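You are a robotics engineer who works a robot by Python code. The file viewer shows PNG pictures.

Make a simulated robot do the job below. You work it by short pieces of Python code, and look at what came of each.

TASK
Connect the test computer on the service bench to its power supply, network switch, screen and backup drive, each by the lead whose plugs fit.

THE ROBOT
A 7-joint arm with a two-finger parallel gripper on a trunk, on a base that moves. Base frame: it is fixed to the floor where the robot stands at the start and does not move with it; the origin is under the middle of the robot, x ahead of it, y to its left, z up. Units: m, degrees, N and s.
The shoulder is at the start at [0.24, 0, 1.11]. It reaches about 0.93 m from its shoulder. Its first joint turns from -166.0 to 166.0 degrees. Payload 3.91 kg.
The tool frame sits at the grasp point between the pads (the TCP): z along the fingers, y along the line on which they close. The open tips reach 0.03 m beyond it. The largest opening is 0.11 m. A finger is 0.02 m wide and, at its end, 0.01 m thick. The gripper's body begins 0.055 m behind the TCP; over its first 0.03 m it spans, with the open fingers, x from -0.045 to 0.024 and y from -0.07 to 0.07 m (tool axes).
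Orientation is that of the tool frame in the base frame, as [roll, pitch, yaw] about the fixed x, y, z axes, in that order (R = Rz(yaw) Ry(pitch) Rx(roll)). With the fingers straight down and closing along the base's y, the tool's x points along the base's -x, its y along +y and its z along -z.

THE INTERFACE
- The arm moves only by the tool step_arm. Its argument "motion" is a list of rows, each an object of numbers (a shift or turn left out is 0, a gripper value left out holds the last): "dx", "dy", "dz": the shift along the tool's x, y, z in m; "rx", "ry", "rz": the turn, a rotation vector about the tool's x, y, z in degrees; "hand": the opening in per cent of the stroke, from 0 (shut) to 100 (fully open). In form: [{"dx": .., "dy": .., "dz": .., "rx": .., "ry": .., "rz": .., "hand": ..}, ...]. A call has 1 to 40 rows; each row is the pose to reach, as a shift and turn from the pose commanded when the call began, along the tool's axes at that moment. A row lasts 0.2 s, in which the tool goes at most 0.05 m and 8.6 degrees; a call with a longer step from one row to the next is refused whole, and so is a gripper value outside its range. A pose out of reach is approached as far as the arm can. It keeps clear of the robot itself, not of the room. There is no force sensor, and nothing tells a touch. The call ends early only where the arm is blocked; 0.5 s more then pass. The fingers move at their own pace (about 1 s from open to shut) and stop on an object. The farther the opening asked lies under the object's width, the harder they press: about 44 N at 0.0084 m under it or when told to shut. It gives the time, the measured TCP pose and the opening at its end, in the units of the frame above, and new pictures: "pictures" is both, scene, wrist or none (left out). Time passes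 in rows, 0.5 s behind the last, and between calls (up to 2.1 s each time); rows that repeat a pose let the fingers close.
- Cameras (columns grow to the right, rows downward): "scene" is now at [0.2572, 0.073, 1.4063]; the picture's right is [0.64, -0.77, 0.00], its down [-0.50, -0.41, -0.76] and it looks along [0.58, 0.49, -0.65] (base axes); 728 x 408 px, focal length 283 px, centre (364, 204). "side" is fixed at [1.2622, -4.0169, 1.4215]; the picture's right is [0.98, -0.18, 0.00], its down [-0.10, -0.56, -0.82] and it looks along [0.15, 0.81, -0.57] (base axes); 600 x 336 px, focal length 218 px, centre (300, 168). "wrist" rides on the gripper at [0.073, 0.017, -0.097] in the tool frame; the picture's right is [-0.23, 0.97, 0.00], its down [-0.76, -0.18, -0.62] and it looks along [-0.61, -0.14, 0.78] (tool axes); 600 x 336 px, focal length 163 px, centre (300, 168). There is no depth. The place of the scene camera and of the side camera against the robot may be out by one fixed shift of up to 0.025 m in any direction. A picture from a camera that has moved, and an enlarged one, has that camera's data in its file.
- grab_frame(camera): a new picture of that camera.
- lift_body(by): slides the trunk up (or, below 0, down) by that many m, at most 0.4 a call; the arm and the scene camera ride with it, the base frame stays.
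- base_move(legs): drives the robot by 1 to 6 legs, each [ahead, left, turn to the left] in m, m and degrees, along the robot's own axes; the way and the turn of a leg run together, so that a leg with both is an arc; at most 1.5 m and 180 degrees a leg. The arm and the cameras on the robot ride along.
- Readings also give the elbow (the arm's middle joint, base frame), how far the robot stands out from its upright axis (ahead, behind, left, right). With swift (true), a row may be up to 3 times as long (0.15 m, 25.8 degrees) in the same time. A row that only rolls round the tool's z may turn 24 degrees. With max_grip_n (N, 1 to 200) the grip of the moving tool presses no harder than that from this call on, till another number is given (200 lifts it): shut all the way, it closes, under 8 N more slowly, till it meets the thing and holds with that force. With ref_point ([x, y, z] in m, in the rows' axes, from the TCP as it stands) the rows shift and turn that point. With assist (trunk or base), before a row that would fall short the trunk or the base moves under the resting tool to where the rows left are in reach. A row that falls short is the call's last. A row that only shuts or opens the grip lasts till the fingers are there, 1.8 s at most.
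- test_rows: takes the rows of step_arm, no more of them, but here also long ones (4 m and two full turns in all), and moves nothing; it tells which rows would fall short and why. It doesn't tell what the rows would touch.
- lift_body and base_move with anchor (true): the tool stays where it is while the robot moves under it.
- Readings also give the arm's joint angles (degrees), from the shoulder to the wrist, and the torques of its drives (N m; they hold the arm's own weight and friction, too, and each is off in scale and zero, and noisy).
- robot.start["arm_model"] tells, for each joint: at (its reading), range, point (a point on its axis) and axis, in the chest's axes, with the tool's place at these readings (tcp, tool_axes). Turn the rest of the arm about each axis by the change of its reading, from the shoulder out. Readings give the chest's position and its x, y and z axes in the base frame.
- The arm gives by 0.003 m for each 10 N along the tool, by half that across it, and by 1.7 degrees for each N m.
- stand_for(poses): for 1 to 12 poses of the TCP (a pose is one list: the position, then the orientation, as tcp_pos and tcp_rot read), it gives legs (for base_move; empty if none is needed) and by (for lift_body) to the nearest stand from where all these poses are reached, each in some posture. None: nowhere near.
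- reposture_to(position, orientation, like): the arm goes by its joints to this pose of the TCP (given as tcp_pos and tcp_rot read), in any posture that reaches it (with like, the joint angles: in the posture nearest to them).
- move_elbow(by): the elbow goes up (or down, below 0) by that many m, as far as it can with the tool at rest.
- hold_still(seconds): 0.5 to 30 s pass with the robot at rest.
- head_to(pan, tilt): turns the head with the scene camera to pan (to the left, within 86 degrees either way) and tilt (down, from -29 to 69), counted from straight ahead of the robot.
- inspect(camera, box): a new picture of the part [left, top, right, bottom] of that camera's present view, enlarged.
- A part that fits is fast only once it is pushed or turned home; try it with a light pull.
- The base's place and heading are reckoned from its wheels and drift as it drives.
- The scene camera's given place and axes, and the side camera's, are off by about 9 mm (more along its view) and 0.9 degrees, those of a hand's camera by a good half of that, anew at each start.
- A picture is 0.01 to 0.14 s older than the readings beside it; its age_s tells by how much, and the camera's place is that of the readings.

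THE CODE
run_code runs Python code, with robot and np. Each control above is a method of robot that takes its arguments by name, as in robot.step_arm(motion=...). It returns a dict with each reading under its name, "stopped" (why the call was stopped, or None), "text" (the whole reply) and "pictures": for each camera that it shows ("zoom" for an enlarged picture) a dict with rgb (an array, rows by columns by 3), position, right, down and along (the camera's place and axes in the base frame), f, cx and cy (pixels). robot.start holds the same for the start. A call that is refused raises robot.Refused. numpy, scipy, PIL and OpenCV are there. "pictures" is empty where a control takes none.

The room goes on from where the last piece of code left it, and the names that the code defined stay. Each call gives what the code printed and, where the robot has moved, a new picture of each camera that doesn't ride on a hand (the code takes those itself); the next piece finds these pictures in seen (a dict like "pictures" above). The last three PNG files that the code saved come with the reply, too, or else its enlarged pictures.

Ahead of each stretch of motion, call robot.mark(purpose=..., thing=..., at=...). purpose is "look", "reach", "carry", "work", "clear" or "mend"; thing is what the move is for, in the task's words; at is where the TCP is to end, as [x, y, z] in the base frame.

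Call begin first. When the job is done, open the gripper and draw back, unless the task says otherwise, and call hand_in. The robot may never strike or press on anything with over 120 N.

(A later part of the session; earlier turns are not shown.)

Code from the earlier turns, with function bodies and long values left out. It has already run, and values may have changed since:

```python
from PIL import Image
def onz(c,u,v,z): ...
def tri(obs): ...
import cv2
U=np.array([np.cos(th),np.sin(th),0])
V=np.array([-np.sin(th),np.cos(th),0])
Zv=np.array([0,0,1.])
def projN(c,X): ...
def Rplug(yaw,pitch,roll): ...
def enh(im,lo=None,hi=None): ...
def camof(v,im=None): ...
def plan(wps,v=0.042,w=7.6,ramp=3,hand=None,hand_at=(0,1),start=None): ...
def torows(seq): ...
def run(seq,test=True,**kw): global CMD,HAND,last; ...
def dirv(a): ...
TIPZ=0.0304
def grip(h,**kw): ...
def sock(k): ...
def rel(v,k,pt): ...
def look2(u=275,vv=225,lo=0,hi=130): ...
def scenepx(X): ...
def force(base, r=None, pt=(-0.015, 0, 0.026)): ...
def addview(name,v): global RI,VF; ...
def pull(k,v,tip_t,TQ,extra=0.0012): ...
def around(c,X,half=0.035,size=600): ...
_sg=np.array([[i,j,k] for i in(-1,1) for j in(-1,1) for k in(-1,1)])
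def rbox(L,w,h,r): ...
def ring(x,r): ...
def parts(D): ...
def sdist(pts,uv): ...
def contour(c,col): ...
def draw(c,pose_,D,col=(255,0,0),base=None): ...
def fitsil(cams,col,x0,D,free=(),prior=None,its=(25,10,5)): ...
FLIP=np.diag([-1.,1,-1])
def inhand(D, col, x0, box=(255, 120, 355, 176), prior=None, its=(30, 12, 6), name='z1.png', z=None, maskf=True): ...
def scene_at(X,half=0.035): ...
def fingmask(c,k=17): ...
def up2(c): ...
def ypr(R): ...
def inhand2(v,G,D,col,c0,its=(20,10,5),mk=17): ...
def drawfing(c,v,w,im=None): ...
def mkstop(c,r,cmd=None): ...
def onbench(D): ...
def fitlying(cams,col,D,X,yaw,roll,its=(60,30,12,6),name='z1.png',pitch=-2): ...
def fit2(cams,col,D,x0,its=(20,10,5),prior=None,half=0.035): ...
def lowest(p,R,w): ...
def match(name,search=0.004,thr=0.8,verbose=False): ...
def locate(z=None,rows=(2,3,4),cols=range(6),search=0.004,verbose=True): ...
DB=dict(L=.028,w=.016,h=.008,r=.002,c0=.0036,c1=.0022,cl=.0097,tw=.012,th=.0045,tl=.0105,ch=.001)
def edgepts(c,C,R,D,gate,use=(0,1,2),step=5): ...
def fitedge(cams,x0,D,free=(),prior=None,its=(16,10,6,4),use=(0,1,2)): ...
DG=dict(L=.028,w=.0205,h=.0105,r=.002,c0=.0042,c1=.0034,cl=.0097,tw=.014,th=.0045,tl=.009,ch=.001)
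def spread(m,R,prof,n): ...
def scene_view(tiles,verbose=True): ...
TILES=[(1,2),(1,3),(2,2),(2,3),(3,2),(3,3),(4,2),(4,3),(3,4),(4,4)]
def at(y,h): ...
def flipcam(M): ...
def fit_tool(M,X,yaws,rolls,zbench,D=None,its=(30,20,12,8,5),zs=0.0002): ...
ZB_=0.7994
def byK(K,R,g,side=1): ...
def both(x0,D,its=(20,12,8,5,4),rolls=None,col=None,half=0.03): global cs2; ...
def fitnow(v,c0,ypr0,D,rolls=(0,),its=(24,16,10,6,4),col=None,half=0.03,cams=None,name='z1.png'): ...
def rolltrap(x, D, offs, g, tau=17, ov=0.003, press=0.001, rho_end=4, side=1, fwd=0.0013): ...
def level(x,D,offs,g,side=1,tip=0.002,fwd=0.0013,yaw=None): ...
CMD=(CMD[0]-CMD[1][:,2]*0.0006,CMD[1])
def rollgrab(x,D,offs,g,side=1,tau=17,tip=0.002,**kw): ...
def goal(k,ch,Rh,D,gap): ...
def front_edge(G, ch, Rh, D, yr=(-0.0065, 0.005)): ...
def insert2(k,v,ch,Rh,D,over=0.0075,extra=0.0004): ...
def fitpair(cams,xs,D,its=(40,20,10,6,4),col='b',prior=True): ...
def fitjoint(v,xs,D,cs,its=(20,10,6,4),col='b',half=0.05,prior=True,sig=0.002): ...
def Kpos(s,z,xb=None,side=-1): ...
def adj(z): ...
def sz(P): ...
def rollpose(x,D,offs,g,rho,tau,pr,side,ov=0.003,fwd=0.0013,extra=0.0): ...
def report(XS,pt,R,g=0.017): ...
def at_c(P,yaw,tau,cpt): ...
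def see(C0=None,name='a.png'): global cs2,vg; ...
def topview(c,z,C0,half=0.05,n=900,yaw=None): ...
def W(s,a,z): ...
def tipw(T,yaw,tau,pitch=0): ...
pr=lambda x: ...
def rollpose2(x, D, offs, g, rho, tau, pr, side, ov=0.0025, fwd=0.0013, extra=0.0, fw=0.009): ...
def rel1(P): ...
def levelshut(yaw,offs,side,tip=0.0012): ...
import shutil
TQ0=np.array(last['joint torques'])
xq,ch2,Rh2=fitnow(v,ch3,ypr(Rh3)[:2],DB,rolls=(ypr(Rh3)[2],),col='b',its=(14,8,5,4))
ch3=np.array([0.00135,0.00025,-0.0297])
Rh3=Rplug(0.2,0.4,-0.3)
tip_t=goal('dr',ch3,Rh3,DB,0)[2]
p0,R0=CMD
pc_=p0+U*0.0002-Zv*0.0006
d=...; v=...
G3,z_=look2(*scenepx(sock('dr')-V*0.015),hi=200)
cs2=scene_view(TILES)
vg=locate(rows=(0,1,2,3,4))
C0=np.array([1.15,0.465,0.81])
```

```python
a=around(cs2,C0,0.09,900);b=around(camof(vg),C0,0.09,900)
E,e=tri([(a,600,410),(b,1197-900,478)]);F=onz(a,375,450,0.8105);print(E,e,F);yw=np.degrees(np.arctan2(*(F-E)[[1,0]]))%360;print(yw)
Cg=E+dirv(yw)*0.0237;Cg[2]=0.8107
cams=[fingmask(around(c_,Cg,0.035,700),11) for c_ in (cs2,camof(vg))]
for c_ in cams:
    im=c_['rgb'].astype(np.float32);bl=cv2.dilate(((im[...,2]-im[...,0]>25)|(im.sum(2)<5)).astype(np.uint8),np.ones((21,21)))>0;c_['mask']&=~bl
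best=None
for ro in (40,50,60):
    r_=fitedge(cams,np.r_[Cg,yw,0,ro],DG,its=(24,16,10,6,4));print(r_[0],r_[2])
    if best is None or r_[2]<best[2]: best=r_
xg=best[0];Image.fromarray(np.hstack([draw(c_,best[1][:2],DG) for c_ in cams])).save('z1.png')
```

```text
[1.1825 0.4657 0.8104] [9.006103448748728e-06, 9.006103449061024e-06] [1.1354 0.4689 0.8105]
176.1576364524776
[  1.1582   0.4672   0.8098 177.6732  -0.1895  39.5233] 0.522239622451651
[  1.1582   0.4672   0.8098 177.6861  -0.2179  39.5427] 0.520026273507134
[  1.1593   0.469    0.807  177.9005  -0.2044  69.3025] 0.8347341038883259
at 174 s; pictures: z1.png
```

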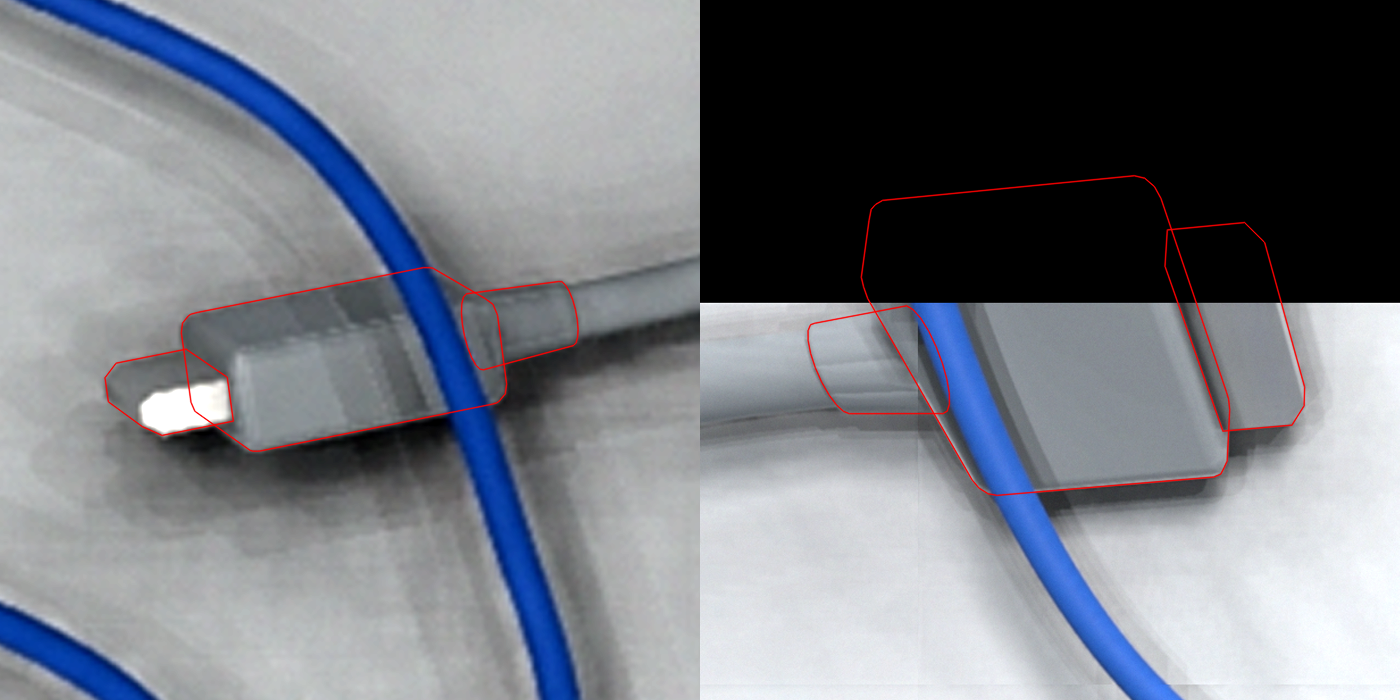

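```python
from scipy.spatial import cKDTree
def skel(c):
    im=c['rgb'].astype(np.float32);m=((im[...,2]-im[...,0])>30).astype(np.uint8);dt=cv2.distanceTransform(m,cv2.DIST_L2,5)
    r=(dt>=cv2.dilate(dt,np.ones((5,5)))-0.6)&(dt>4);yy,xx=np.nonzero(r);return np.c_[xx,yy]+.5
x1=xg.copy();x1[4]=0
def relg(P): return np.round((P-x1[:3])@np.stack([dirv(x1[3]+90),dirv(x1[3]),Zv]).T*1e3+[0,0,(x1[2]-ZB_)*1e3],1)
a=around(cs2,C0,0.09,900);b=around(camof(vg),C0,0.09,900)
sa=skel(a);sb=skel(b);sb=sb[sb[:,0]<720];tb=cKDTree(sb)
for uv in [(200,172),(260,218),(330,252),(400,280),(450,312),(490,355),(520,398),(540,440),(555,490),(575,560),(595,630)]:
    q=sa[np.argmin(np.linalg.norm(sa-uv,axis=1))];zs=np.arange(0.801,0.84,0.0003);P=np.array([onz(a,*q,z) for z in zs]);d,_=tb.query(projN(b,P));i=d.argmin()
    print(uv,relg(P[i]),'%.1f'%d[i],'| at z=23:',relg(onz(a,*q,ZB_+0.023)))
```

```text
(200, 172) [-62.6  42.1  32.8] 0.4 | at z=23: [-71.   39.3  23. ]
(260, 218) [-51.   32.3  29.5] 0.6 | at z=23: [-56.4  30.3  23. ]
(330, 252) [-41.2  20.3  26.2] 0.3 | at z=23: [-43.8  19.3  23. ]
(400, 280) [-32.1   8.5  23.8] 0.4 | at z=23: [-32.7   8.2  23. ]
(450, 312) [-22.2   0.6  23.2] 0.3 | at z=23: [-22.4   0.6  23. ]
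(490, 355) [-11.1  -4.7  21.1] 0.1 | at z=23: [-9.7 -4.  23. ]
(520, 398) [-5.9 -9.6 11.8] 0.1 | at z=23: [ 2.3 -5.6 23. ]
(540, 440) [ -1.8 -13.3   1.9] 2.8 | at z=23: [13.2 -5.8 23. ]
(555, 490) [ 10.8 -12.5   1.6] 50.5 | at z=23: [25.6 -4.9 23. ]
(575, 560) [ 28.1 -11.2   1.6] 191.7 | at z=23: [42.2 -3.6 23. ]
(595, 630) [45.  -8.5  1.6] 362.1 | at z=23: [58.5 -1.  23. ]
at 174 s; pictures: none, as the robot has not moved
```

```python
g=0.0209;offs=np.array([-0.0011,-0.0003,0.0002]);ag=dirv(x1[3]);lg=dirv(x1[3]+90)
pK,RK,_=rollpose2(x1,DG,offs,g,x1[5],17,-0.002,1,ov=0.003)
p0,R0=CMD
robot.mark(purpose='clear',thing='second USB lead plug',at=[float(x) for x in p0+Zv*0.035])
grip(0.0211/0.11*100)
pA=pK+ag*0.0225+lg*0.002
wps=[(p0+Zv*0.028-V*0.003,R0),(p0*0.6+pA*0.4+Zv*0.05,Rplug(130,0,6)@FLIP),(pA+Zv*0.022,Rplug(x1[3]-4,0,16)@FLIP),(pA+Zv*0.005,RK),(pA-ag*0.003,RK)]
seq=plan(wps,v=0.02,w=7.2)
seq+=plan([(pK+ag*0.008,RK),(pK,RK)],v=0.006,ramp=1,start=seq[-1][:2])
for p,R,h in seq: print([relg(p+offs+R@[0,y,TIPZ]) for y in (-0.0205,0.0105)],np.round(ypr(R@FLIP)))
print(robot.test_rows(motion=torows(seq))['text'])
```

```text
t 174.8 tcp [1.1121 0.5728 0.8653] err mm [0.6 0.5 0.7] deg [ 0.14 -0.14 -0.  ] grip 0.0208 q [26.0, 85.0, -91.1, 77.3, 85.4, -87.5, 14.6] elbow [1.213, 0.2225, 1.0857] tq [0.27, 20.26, 9.26, 0.75, 0.14, 0.01, -0.02] chest [0.8895, -0.0969, 1.1172]
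[array([-106.1,   31.9,   41.3]), array([-100.7,   62.4,   41.4])] [98. -0.  0.]
[array([-105.1,   31.7,   53.9]), array([-99.7,  62.2,  54.1])] [98. -0.  0.]
[array([-102.6,   31.5,   65.8]), array([-95.4,  61.6,  66.3])] [101.   0.   1.]
[array([-99.2,  30.9,  70.3]), array([-88.5,  59.9,  71.4])] [108.   0.   2.]
[array([-93.9,  29.7,  73.6]), array([-79.9,  57.2,  75.4])] [115.   0.   3.]
[array([-87.6,  28.3,  75.6]), array([-70.5,  54. ,  78. ])] [121.   0.   4.]
[array([-81.2,  27.1,  76.3]), array([-61.1,  50.6,  79.3])] [128.   0.   6.]
[array([-73.9,  26.1,  75.3]), array([-51.4,  47. ,  79.1])] [135.   0.   7.]
[array([-64.5,  24.4,  72.3]), array([-39.8,  42.5,  77. ])] [142.   1.   9.]
[array([-54. ,  22.5,  67.5]), array([-27.5,  37.6,  72.9])] [148.   1.  10.]
[array([-43.8,  20.8,  60.9]), array([-15.8,  32.6,  67.2])] [155.   1.  12.]
[array([-35. ,  19.7,  52.9]), array([-6. , 28.1, 60. ])] [162.   1.  13.]
[array([-28.9,  19.5,  43.6]), array([ 0.7, 24.4, 51.5])] [168.   0.  15.]
[array([-26.7,  20.6,  31.6]), array([ 3. , 22.1, 40.2])] [175.   0.  16.]
[array([-26.3,  21.2,  18.7]), array([ 3.4, 21.2, 27.8])] [178.   0.  17.]
[array([-26.3,  18.2,  13.3]), array([ 3.4, 18.2, 22.4])] [178.   0.  17.]
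[array([-27.4,  13.4,  13.3]), array([ 2.2, 13.4, 22.4])] [178.   0.  17.]
[array([-28.1,   8.5,  13.3]), array([ 1.5,  8.5, 22.4])] [178.   0.  17.]
[array([-28.4,   3.6,  13.3]), array([ 1.3,  3.6, 22.4])] [178.   0.  17.]
[array([-28.3,  -1.3,  13.3]), array([ 1.4, -1.3, 22.4])] [178.   0.  17.]
every row is in reach
at 175 s; pictures: scene, side
```

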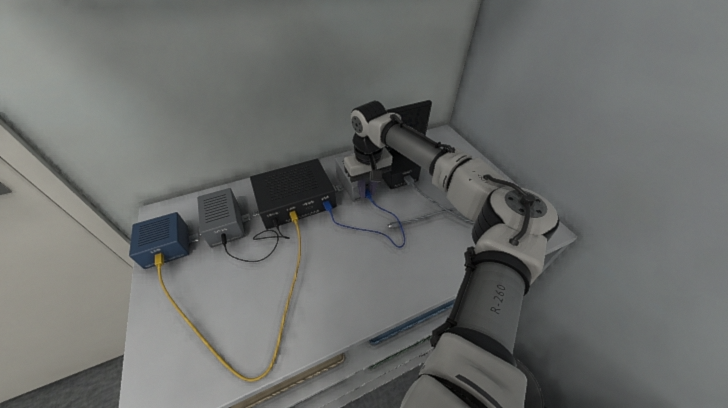

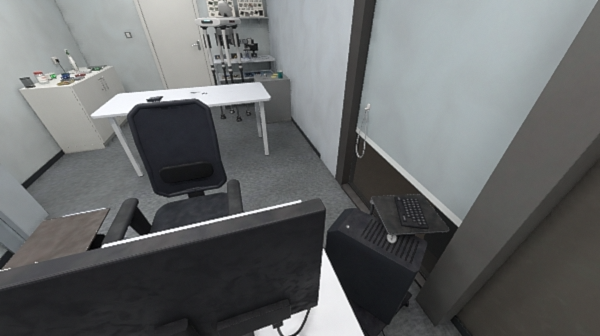

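```python
robot.mark(purpose='reach',thing='video lead plug',at=[float(x) for x in pK])
run(seq);see(x1[:3])
def fitgrey(v,x0,cams=None,half=0.035,its=(20,14,10,6,4),prior=None):
    cams=[fingmask(around(c_,np.array(x0[:3]),half,700),11) for c_ in (cams or (cs2,camof(v)))]
    for c_ in cams:
        im=c_['rgb'].astype(np.float32);bl=cv2.dilate(((im[...,2]-im[...,0]>25)|(im.sum(2)<5)).astype(np.uint8),np.ones((21,21)))>0;c_['mask']&=~bl
    r_=fitedge(cams,np.array(x0,float),DG,its=its,prior=prior);print(r_[0],r_[2])
    Image.fromarray(np.hstack([draw(c_,r_[1][:2],DG) for c_ in cams])).save('z1.png');return r_[0]
xg2=fitgrey(vg,xg);print('offs',vg['p']-CMD[0])
```

```text
t 179.3 tcp [1.1614 0.4857 0.8475] err mm [ 0.1  0.7 -0.1] deg [-0.1   0.    0.21] grip 0.0208 q [32.1, 84.3, -94.4, 78.3, 91.0, -100.6, -70.3] elbow [1.2359, 0.1947, 1.0817] tq [0.72, 19.78, 8.86, 1.04, 0.05, -0.31, 0.04] chest [0.8898, -0.096, 1.1198]
locate n 4 rms 0.08 p-cmd UVZ mm [-0.77  0.89  0.38] rot UVZ [-0.05  0.07  0.09]
[  1.158    0.4672   0.8097 177.54    -0.1609  40.8902] 0.7162087318522294
offs [-0.0009  0.0008  0.0004]
at 179 s; pictures: scene, side, a.png, z1.png
```

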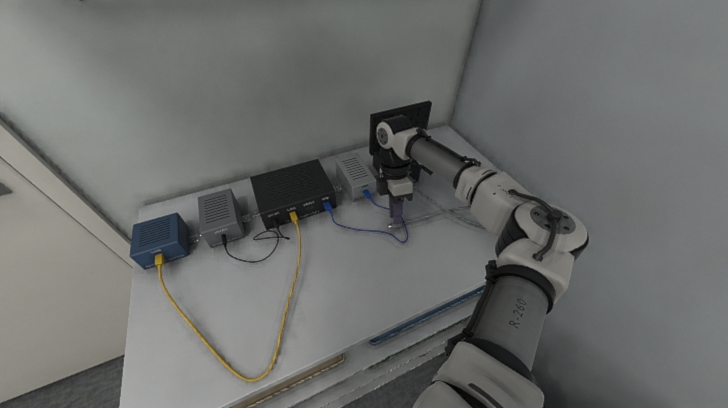

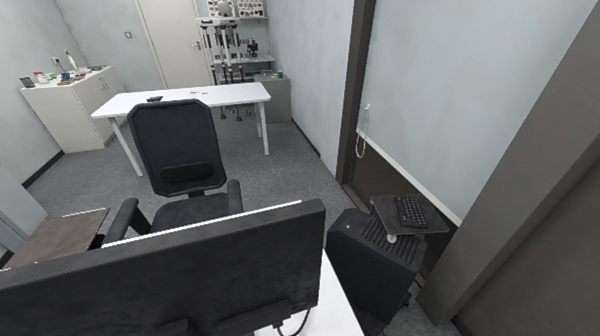

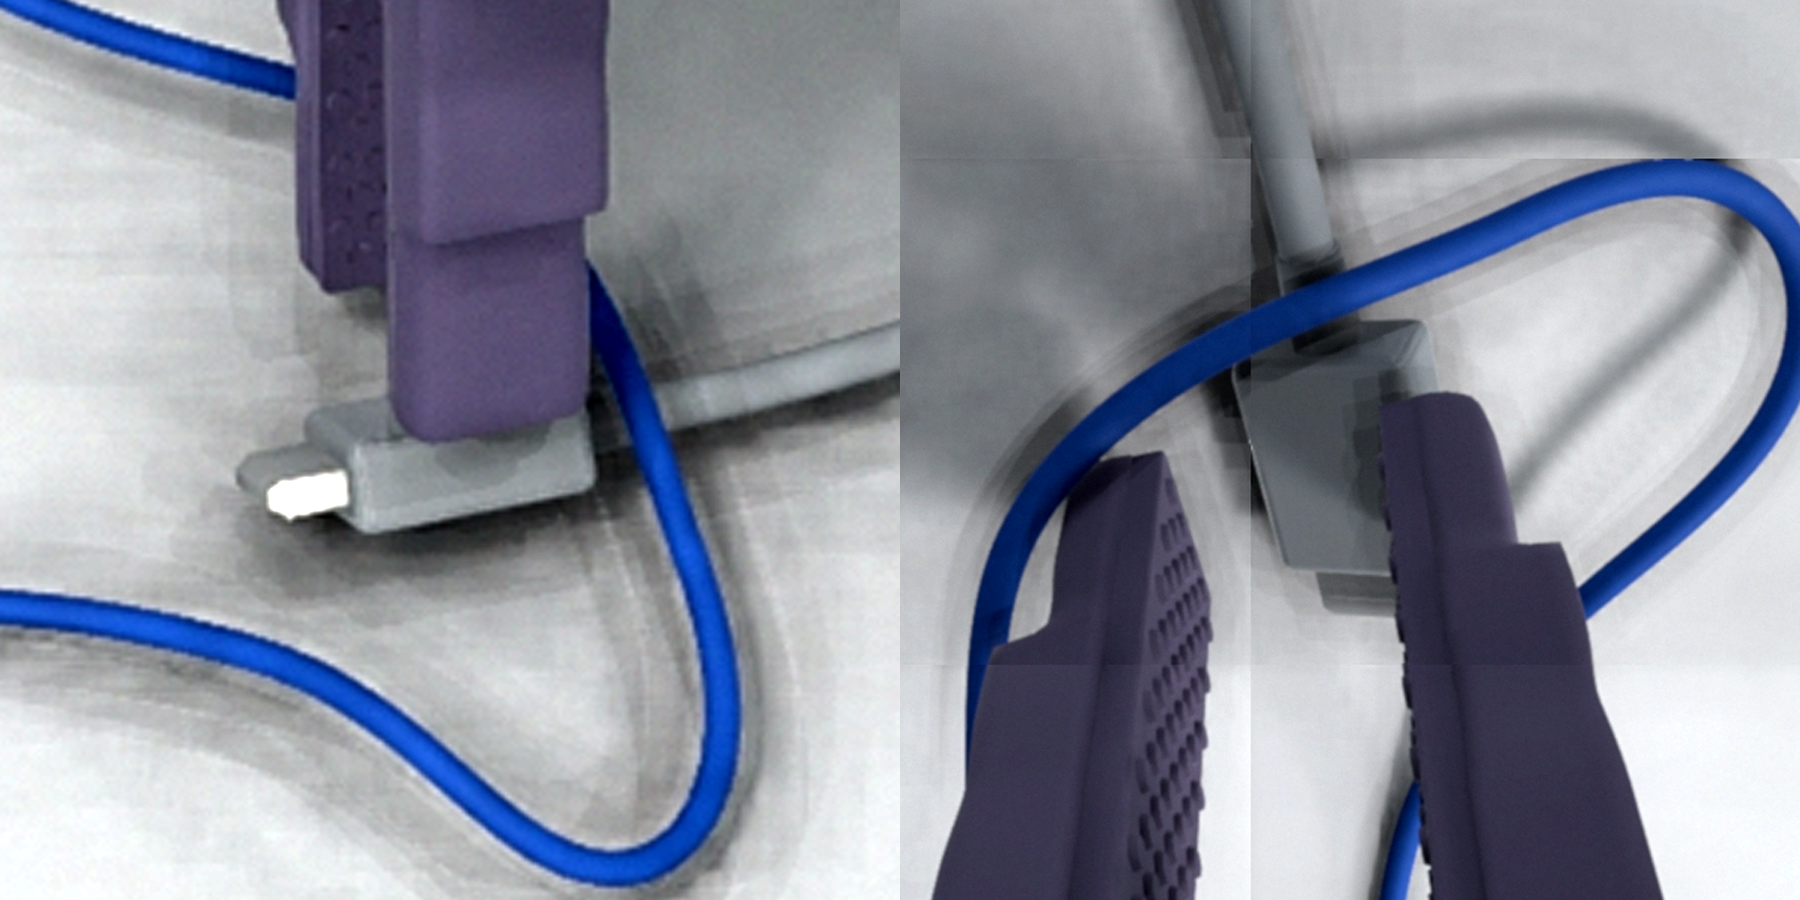

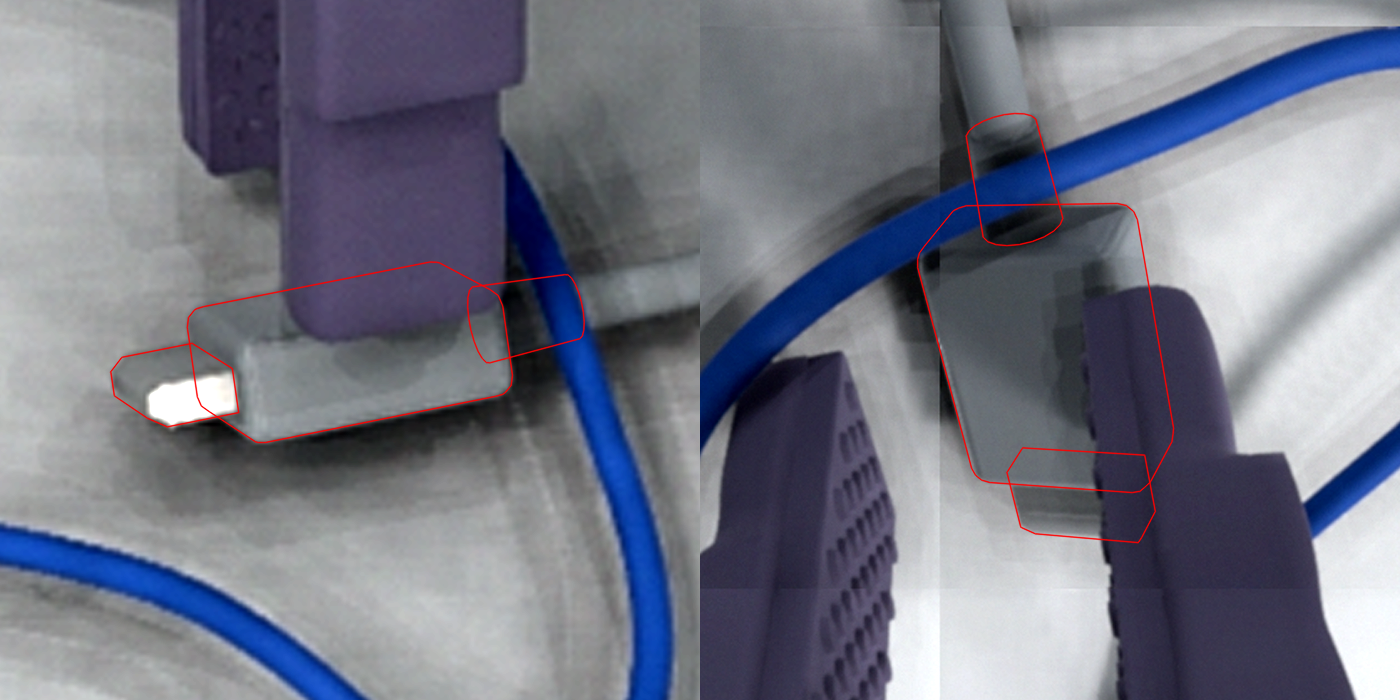

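```python
x1=xg2.copy();x1[4]=0;x1[5]=40.3;offs=np.array([-0.0009,0.0007,0.0004]);g=0.0208
seq=[rollpose2(x1,DG,offs,g,r,17,p,1,ov=0.003) for r,p in ((40.3,0.0005),(32,0.0006),(24,0.0004),(16,0.0002),(9,0),(4,0))]
seq+=[rollpose2(x1,DG,offs,g,4,17,-0.0004*a_,1,ov=0.003,extra=0.0059*a_) for a_ in (0.25,0.5,0.75,1)]
for p,R,h in seq: print([relg(p+offs+R@[0,y,TIPZ]) for y in (-0.0204,-0.0104,0.0104)])
robot.mark(purpose='reach',thing='video lead plug',at=[float(x) for x in seq[-1][0]])
run(seq);see()
xg3=fitgrey(vg,np.r_[x1[:3]+dirv(x1[3]+90)*0.005-Zv*0.0015,x1[3],0,22])
```

```text
[array([-28.3,  -1.3,  10.9]), array([-18.7,  -1.3,  13.9]), array([ 1.2, -1.3, 19.9])]
[array([-25.3,  -1.3,   9.4]), array([-15.7,  -1.3,  12.4]), array([ 4.2, -1.3, 18.4])]
[array([-22.6,  -1.3,   7.9]), array([-13. ,  -1.3,  10.8]), array([ 6.9, -1.3, 16.9])]
[array([-20.2,  -1.3,   6.1]), array([-10.7,  -1.3,   9. ]), array([ 9.2, -1.3, 15.1])]
[array([-18.5,  -1.3,   4.5]), array([-8.9, -1.3,  7.4]), array([11. , -1.3, 13.5])]
[array([-17.3,  -1.3,   3.2]), array([-7.8, -1.3,  6.1]), array([12.1, -1.3, 12.2])]
[array([-15.9,  -1.3,   3.3]), array([-6.3, -1.3,  6.2]), array([13.6, -1.3, 12.3])]
[array([-14.4,  -1.3,   3.4]), array([-4.8, -1.3,  6.3]), array([15.1, -1.3, 12.4])]
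[array([-12.9,  -1.3,   3.5]), array([-3.3, -1.3,  6.4]), array([16.5, -1.3, 12.5])]
[array([-11.4,  -1.3,   3.6]), array([-1.9, -1.3,  6.5]), array([18. , -1.3, 12.6])]
t 181.5 tcp [1.1613 0.4679 0.8377] err mm [1.1 0.7 0.1] deg [-0.1   0.    0.36] grip 0.0208 q [35.0, 83.2, -95.0, 82.6, 90.0, -100.1, -68.7] elbow [1.2455, 0.1757, 1.0757] tq [0.4, 19.54, 8.94, 1.13, 0.23, -0.3, -0.01] chest [0.8898, -0.0961, 1.1198]
few features ['scT1', 'scT0']
[  1.1589   0.461    0.8102 181.8718   3.4269  17.0093] 1.3547645693205659
at 182 s; pictures: scene, side, a.png, z1.png
```

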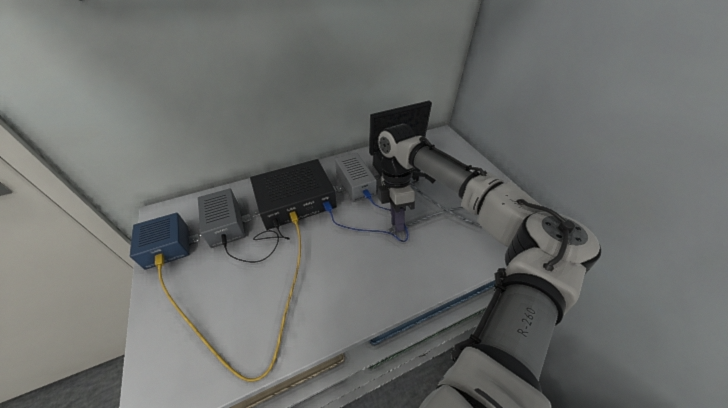

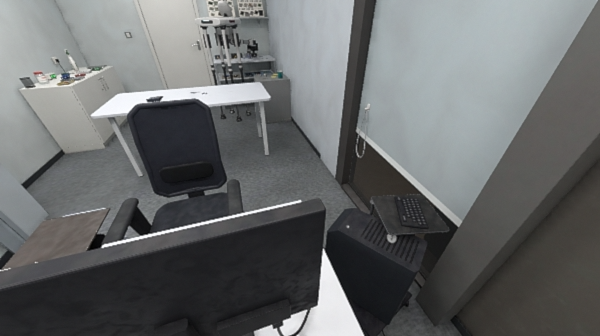

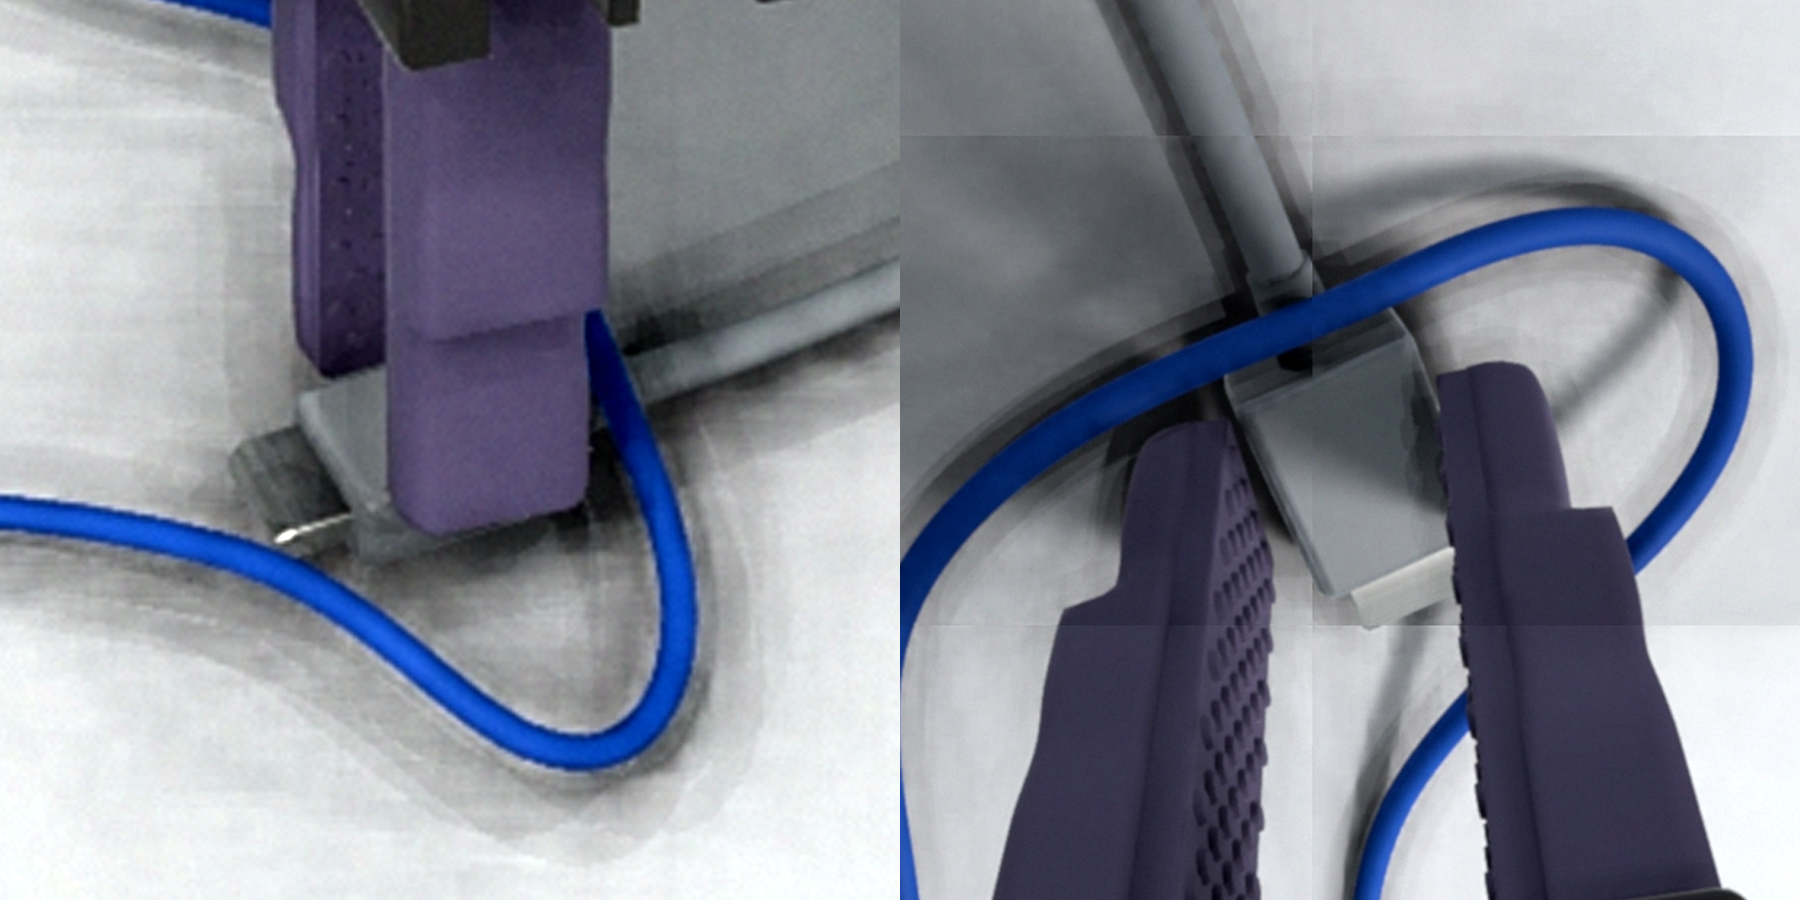

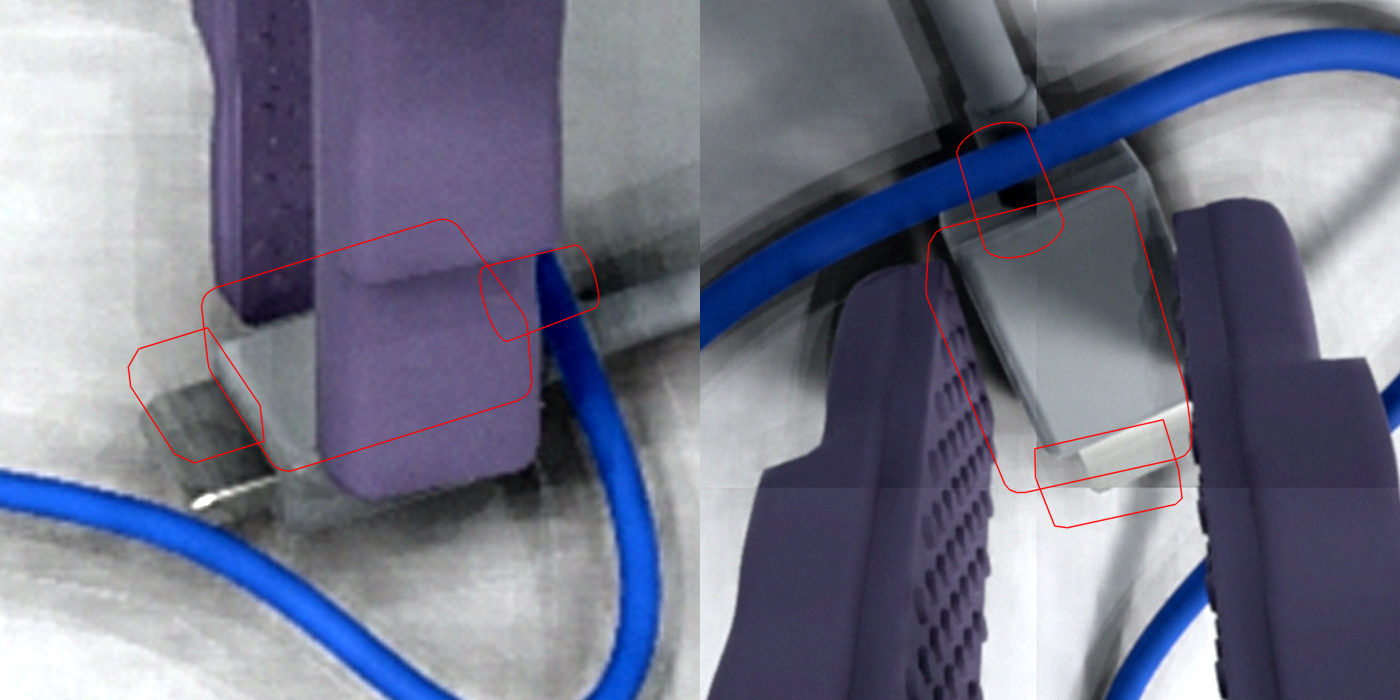

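```python
vv=dict(vg);vv['p']=CMD[0]+offs
xg3=fitgrey(vv,np.r_[x1[:3]+dirv(x1[3]+90)*0.0085-Zv*0.004,186,0,4],its=(16,10,6,4),prior=lambda x:np.repeat([(x[2]+((_sg*np.array([.028,.02,.011])/2)@Rplug(*x[3:6]).T)[:,2].min()-ZB_)/0.0002],5))
for y in (-0.0104,0.0104): print('finger',[relg(vv['p']+vv['R']@[x,y,TIPZ]) for x in (-0.0095,0.0095)])
R2=Rplug(*xg3[3:])
for sy,s_z in((-1,-1),(-1,1),(1,1),(1,-1)): print('plug',sy,s_z,[relg(xg3[:3]+R2@[sx*0.014,sy*0.01,s_z*0.0055]) for sx in(1,-1)])
```

```text
[  1.159    0.4574   0.8054 184.8615  -0.5646   3.2652] 0.9911866091722695
finger [array([-1.7,  8.2,  6.5]), array([ -1.9, -10.8,   6.5])]
finger [array([18.1,  8.1, 12.6]), array([ 18. , -10.9,  12.6])]
plug -1 -1 [array([ 1.9, 13.8,  0.1]), array([ -1.7, -14. ,  -0.2])]
plug -1 1 [array([ 1.2, 13.8, 11.1]), array([ -2.3, -14. ,  10.8])]
plug 1 1 [array([21. , 11.2, 12.2]), array([ 17.5, -16.6,  11.9])]
plug 1 -1 [array([21.7, 11.2,  1.2]), array([ 18.1, -16.5,   1. ])]
at 182 s; pictures: z1.png
```

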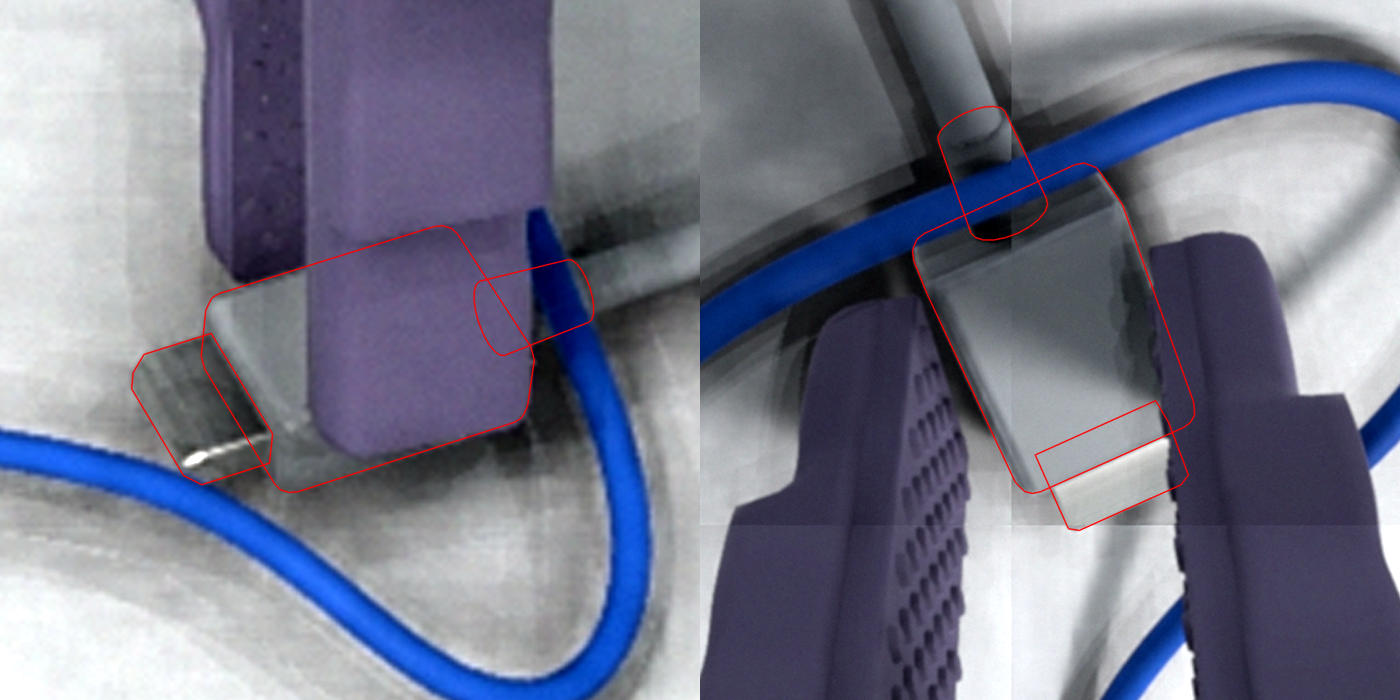

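```python
cp=np.array([0.0095,0.0104,TIPZ]);P0=CMD[0]+CMD[1]@cp;lg=dirv(x1[3]+90)
seq=[]
for a_ in (0.35,0.7,1.0):
    p,R=at_c(P0+lg*0.0007*a_+Zv*0.0005*a_+dirv(x1[3])*-0.001*a_,x1[3]+8*a_,17-3.5*a_,cp);seq.append((p,R,None))
for p,R,h in seq: print([relg(p+offs+R@[x,y,TIPZ]) for y in (-0.0104,0.0104) for x in(-0.0095,0.0095)])
run(seq);see()
vv=dict(vg);vv['p']=CMD[0]+offs
onb=lambda x:np.repeat([(x[2]+((_sg*np.array([.028,.02,.011])/2)@Rplug(*x[3:6]).T)[:,2].min()-ZB_)/0.0002],5)
res=[fitgrey(vv,np.r_[xg3[:3]+Zv*dz,186,0,ro],its=(16,10,6,4),prior=onb) for dz,ro in ((0.0025,20),(0,5))]
```

```text
[array([-0.8,  8.8,  7.1]), array([ -1.7, -10.2,   7.1]), array([19.2,  7.8, 12.7]), array([ 18.3, -11.2,  12.7])]
[array([0.3, 9.4, 7.7]), array([-1.5, -9.5,  7.7]), array([20.4,  7.4, 12.9]), array([ 18.5, -11.5,  12.9])]
[array([1.3, 9.8, 8.2]), array([-1.3, -9. ,  8.2]), array([21.4,  7. , 13.1]), array([ 18.7, -11.8,  13.1])]
t 182.4 tcp [1.1582 0.463  0.8388] err mm [-0.6 -0.5 -0.4] deg [-0.07 -0.31 -0.14] grip 0.0208 q [37.1, 84.3, -95.7, 87.6, 88.2, -97.2, -73.6] elbow [1.2527, 0.1682, 1.08] tq [-0.35, 19.08, 8.81, 1.3, 0.08, -0.15, -0.03] chest [0.89, -0.0953, 1.1189]
locate n 5 rms 0.51 p-cmd UVZ mm [-1.21  0.63  0.2 ] rot UVZ [-0.17 -0.13 -0.1 ]
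[  1.1589   0.4565   0.8078 183.2938  -0.8001  19.6033] 1.1037903106089295
[  1.1591   0.457    0.8055 184.0619  -1.0811   2.8228] 1.110895070949349
at 183 s; pictures: scene, side, a.png, z1.png
```

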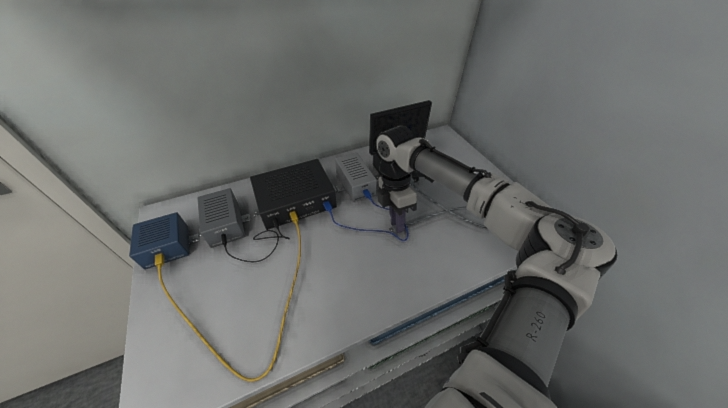

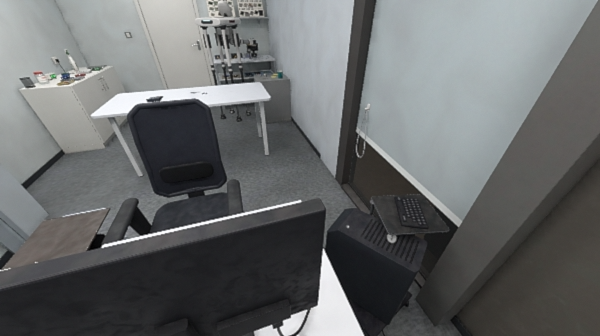

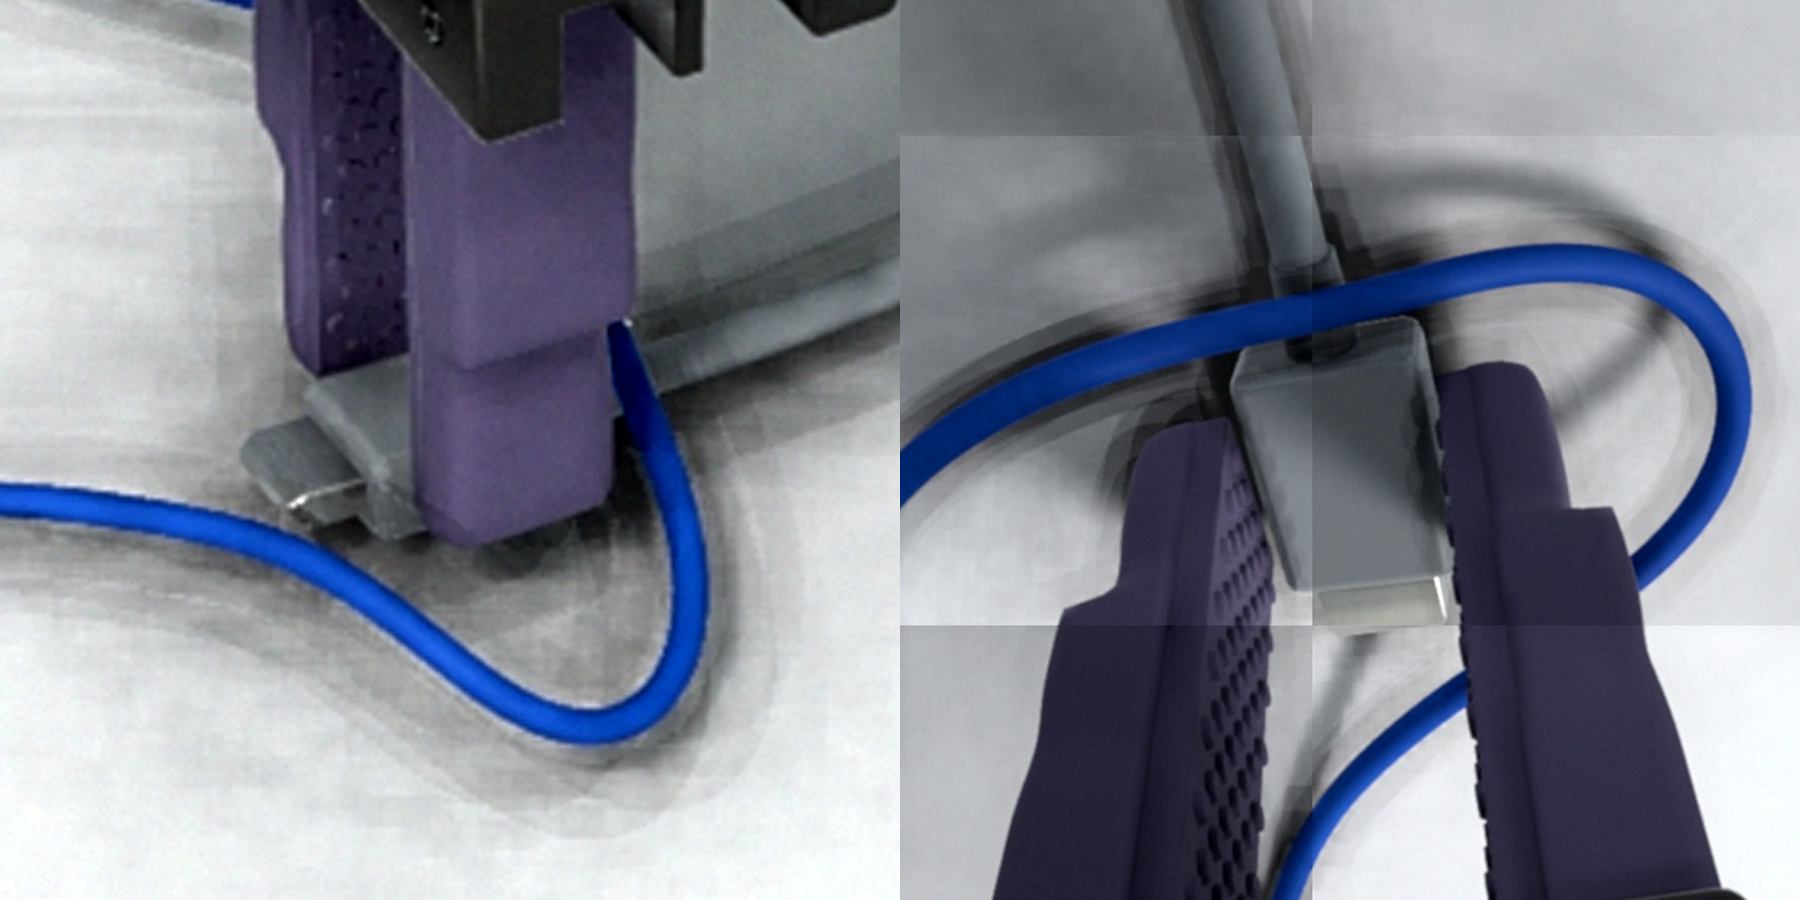

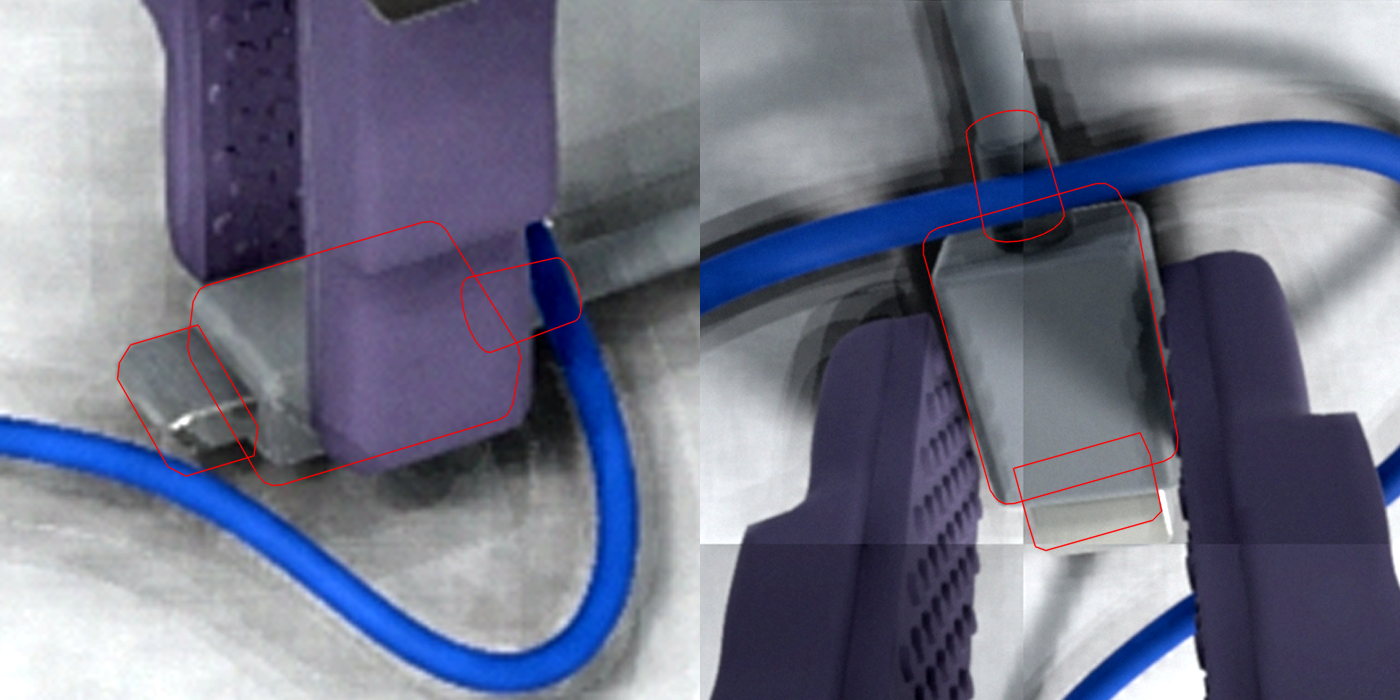

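```python
seq=levelshut(184.5,offs,1,tip=0.0018)
robot.mark(purpose='reach',thing='video lead plug',at=[float(x) for x in seq[-1][0]])
run(seq);see()
vv=dict(vg) 
if len(vg['obs'])<3: vv['p']=CMD[0]+offs
Rt=vv['R']@FLIP
xq=fitgrey(vv,np.r_[vv['p']+Rt@[0.0008,0,-0.026],ypr(Rt@Rplug(0,0,4))],its=(16,10,6,4))
chG=Rt.T@(xq[:3]-vv['p']);RhG=Rt.T@Rplug(*xq[3:]);print(chG*1e3,ypr(RhG))
```

```text
[5.6, 4.6, 3.5, 2.5, 1.8, 1.7, 1.6]
t 184.2 tcp [1.1596 0.4565 0.8322] err mm [0.1 0.6 1.2] deg [ 0.11 -0.09  0.1 ] grip 0.0193 q [46.2, 81.4, -94.6, 99.2, 80.6, -86.9, -70.4] elbow [1.2731, 0.11, 1.0631] tq [0.18, 17.61, 9.54, 1.23, 0.11, 0.05, -0.05] chest [0.8899, -0.0952, 1.119]
locate n 7 rms 0.61 p-cmd UVZ mm [-0.8   0.12  0.93] rot UVZ [ 0.01 -0.06  0.05]
[   1.1588    0.456     0.8052 -175.4224   -2.1743    3.0397] 0.8569248672805625
[ -0.0668  -0.0442 -26.7473] [ 0.0276 -2.2289  3.0529]
at 184 s; pictures: scene, side, a.png, z1.png
```

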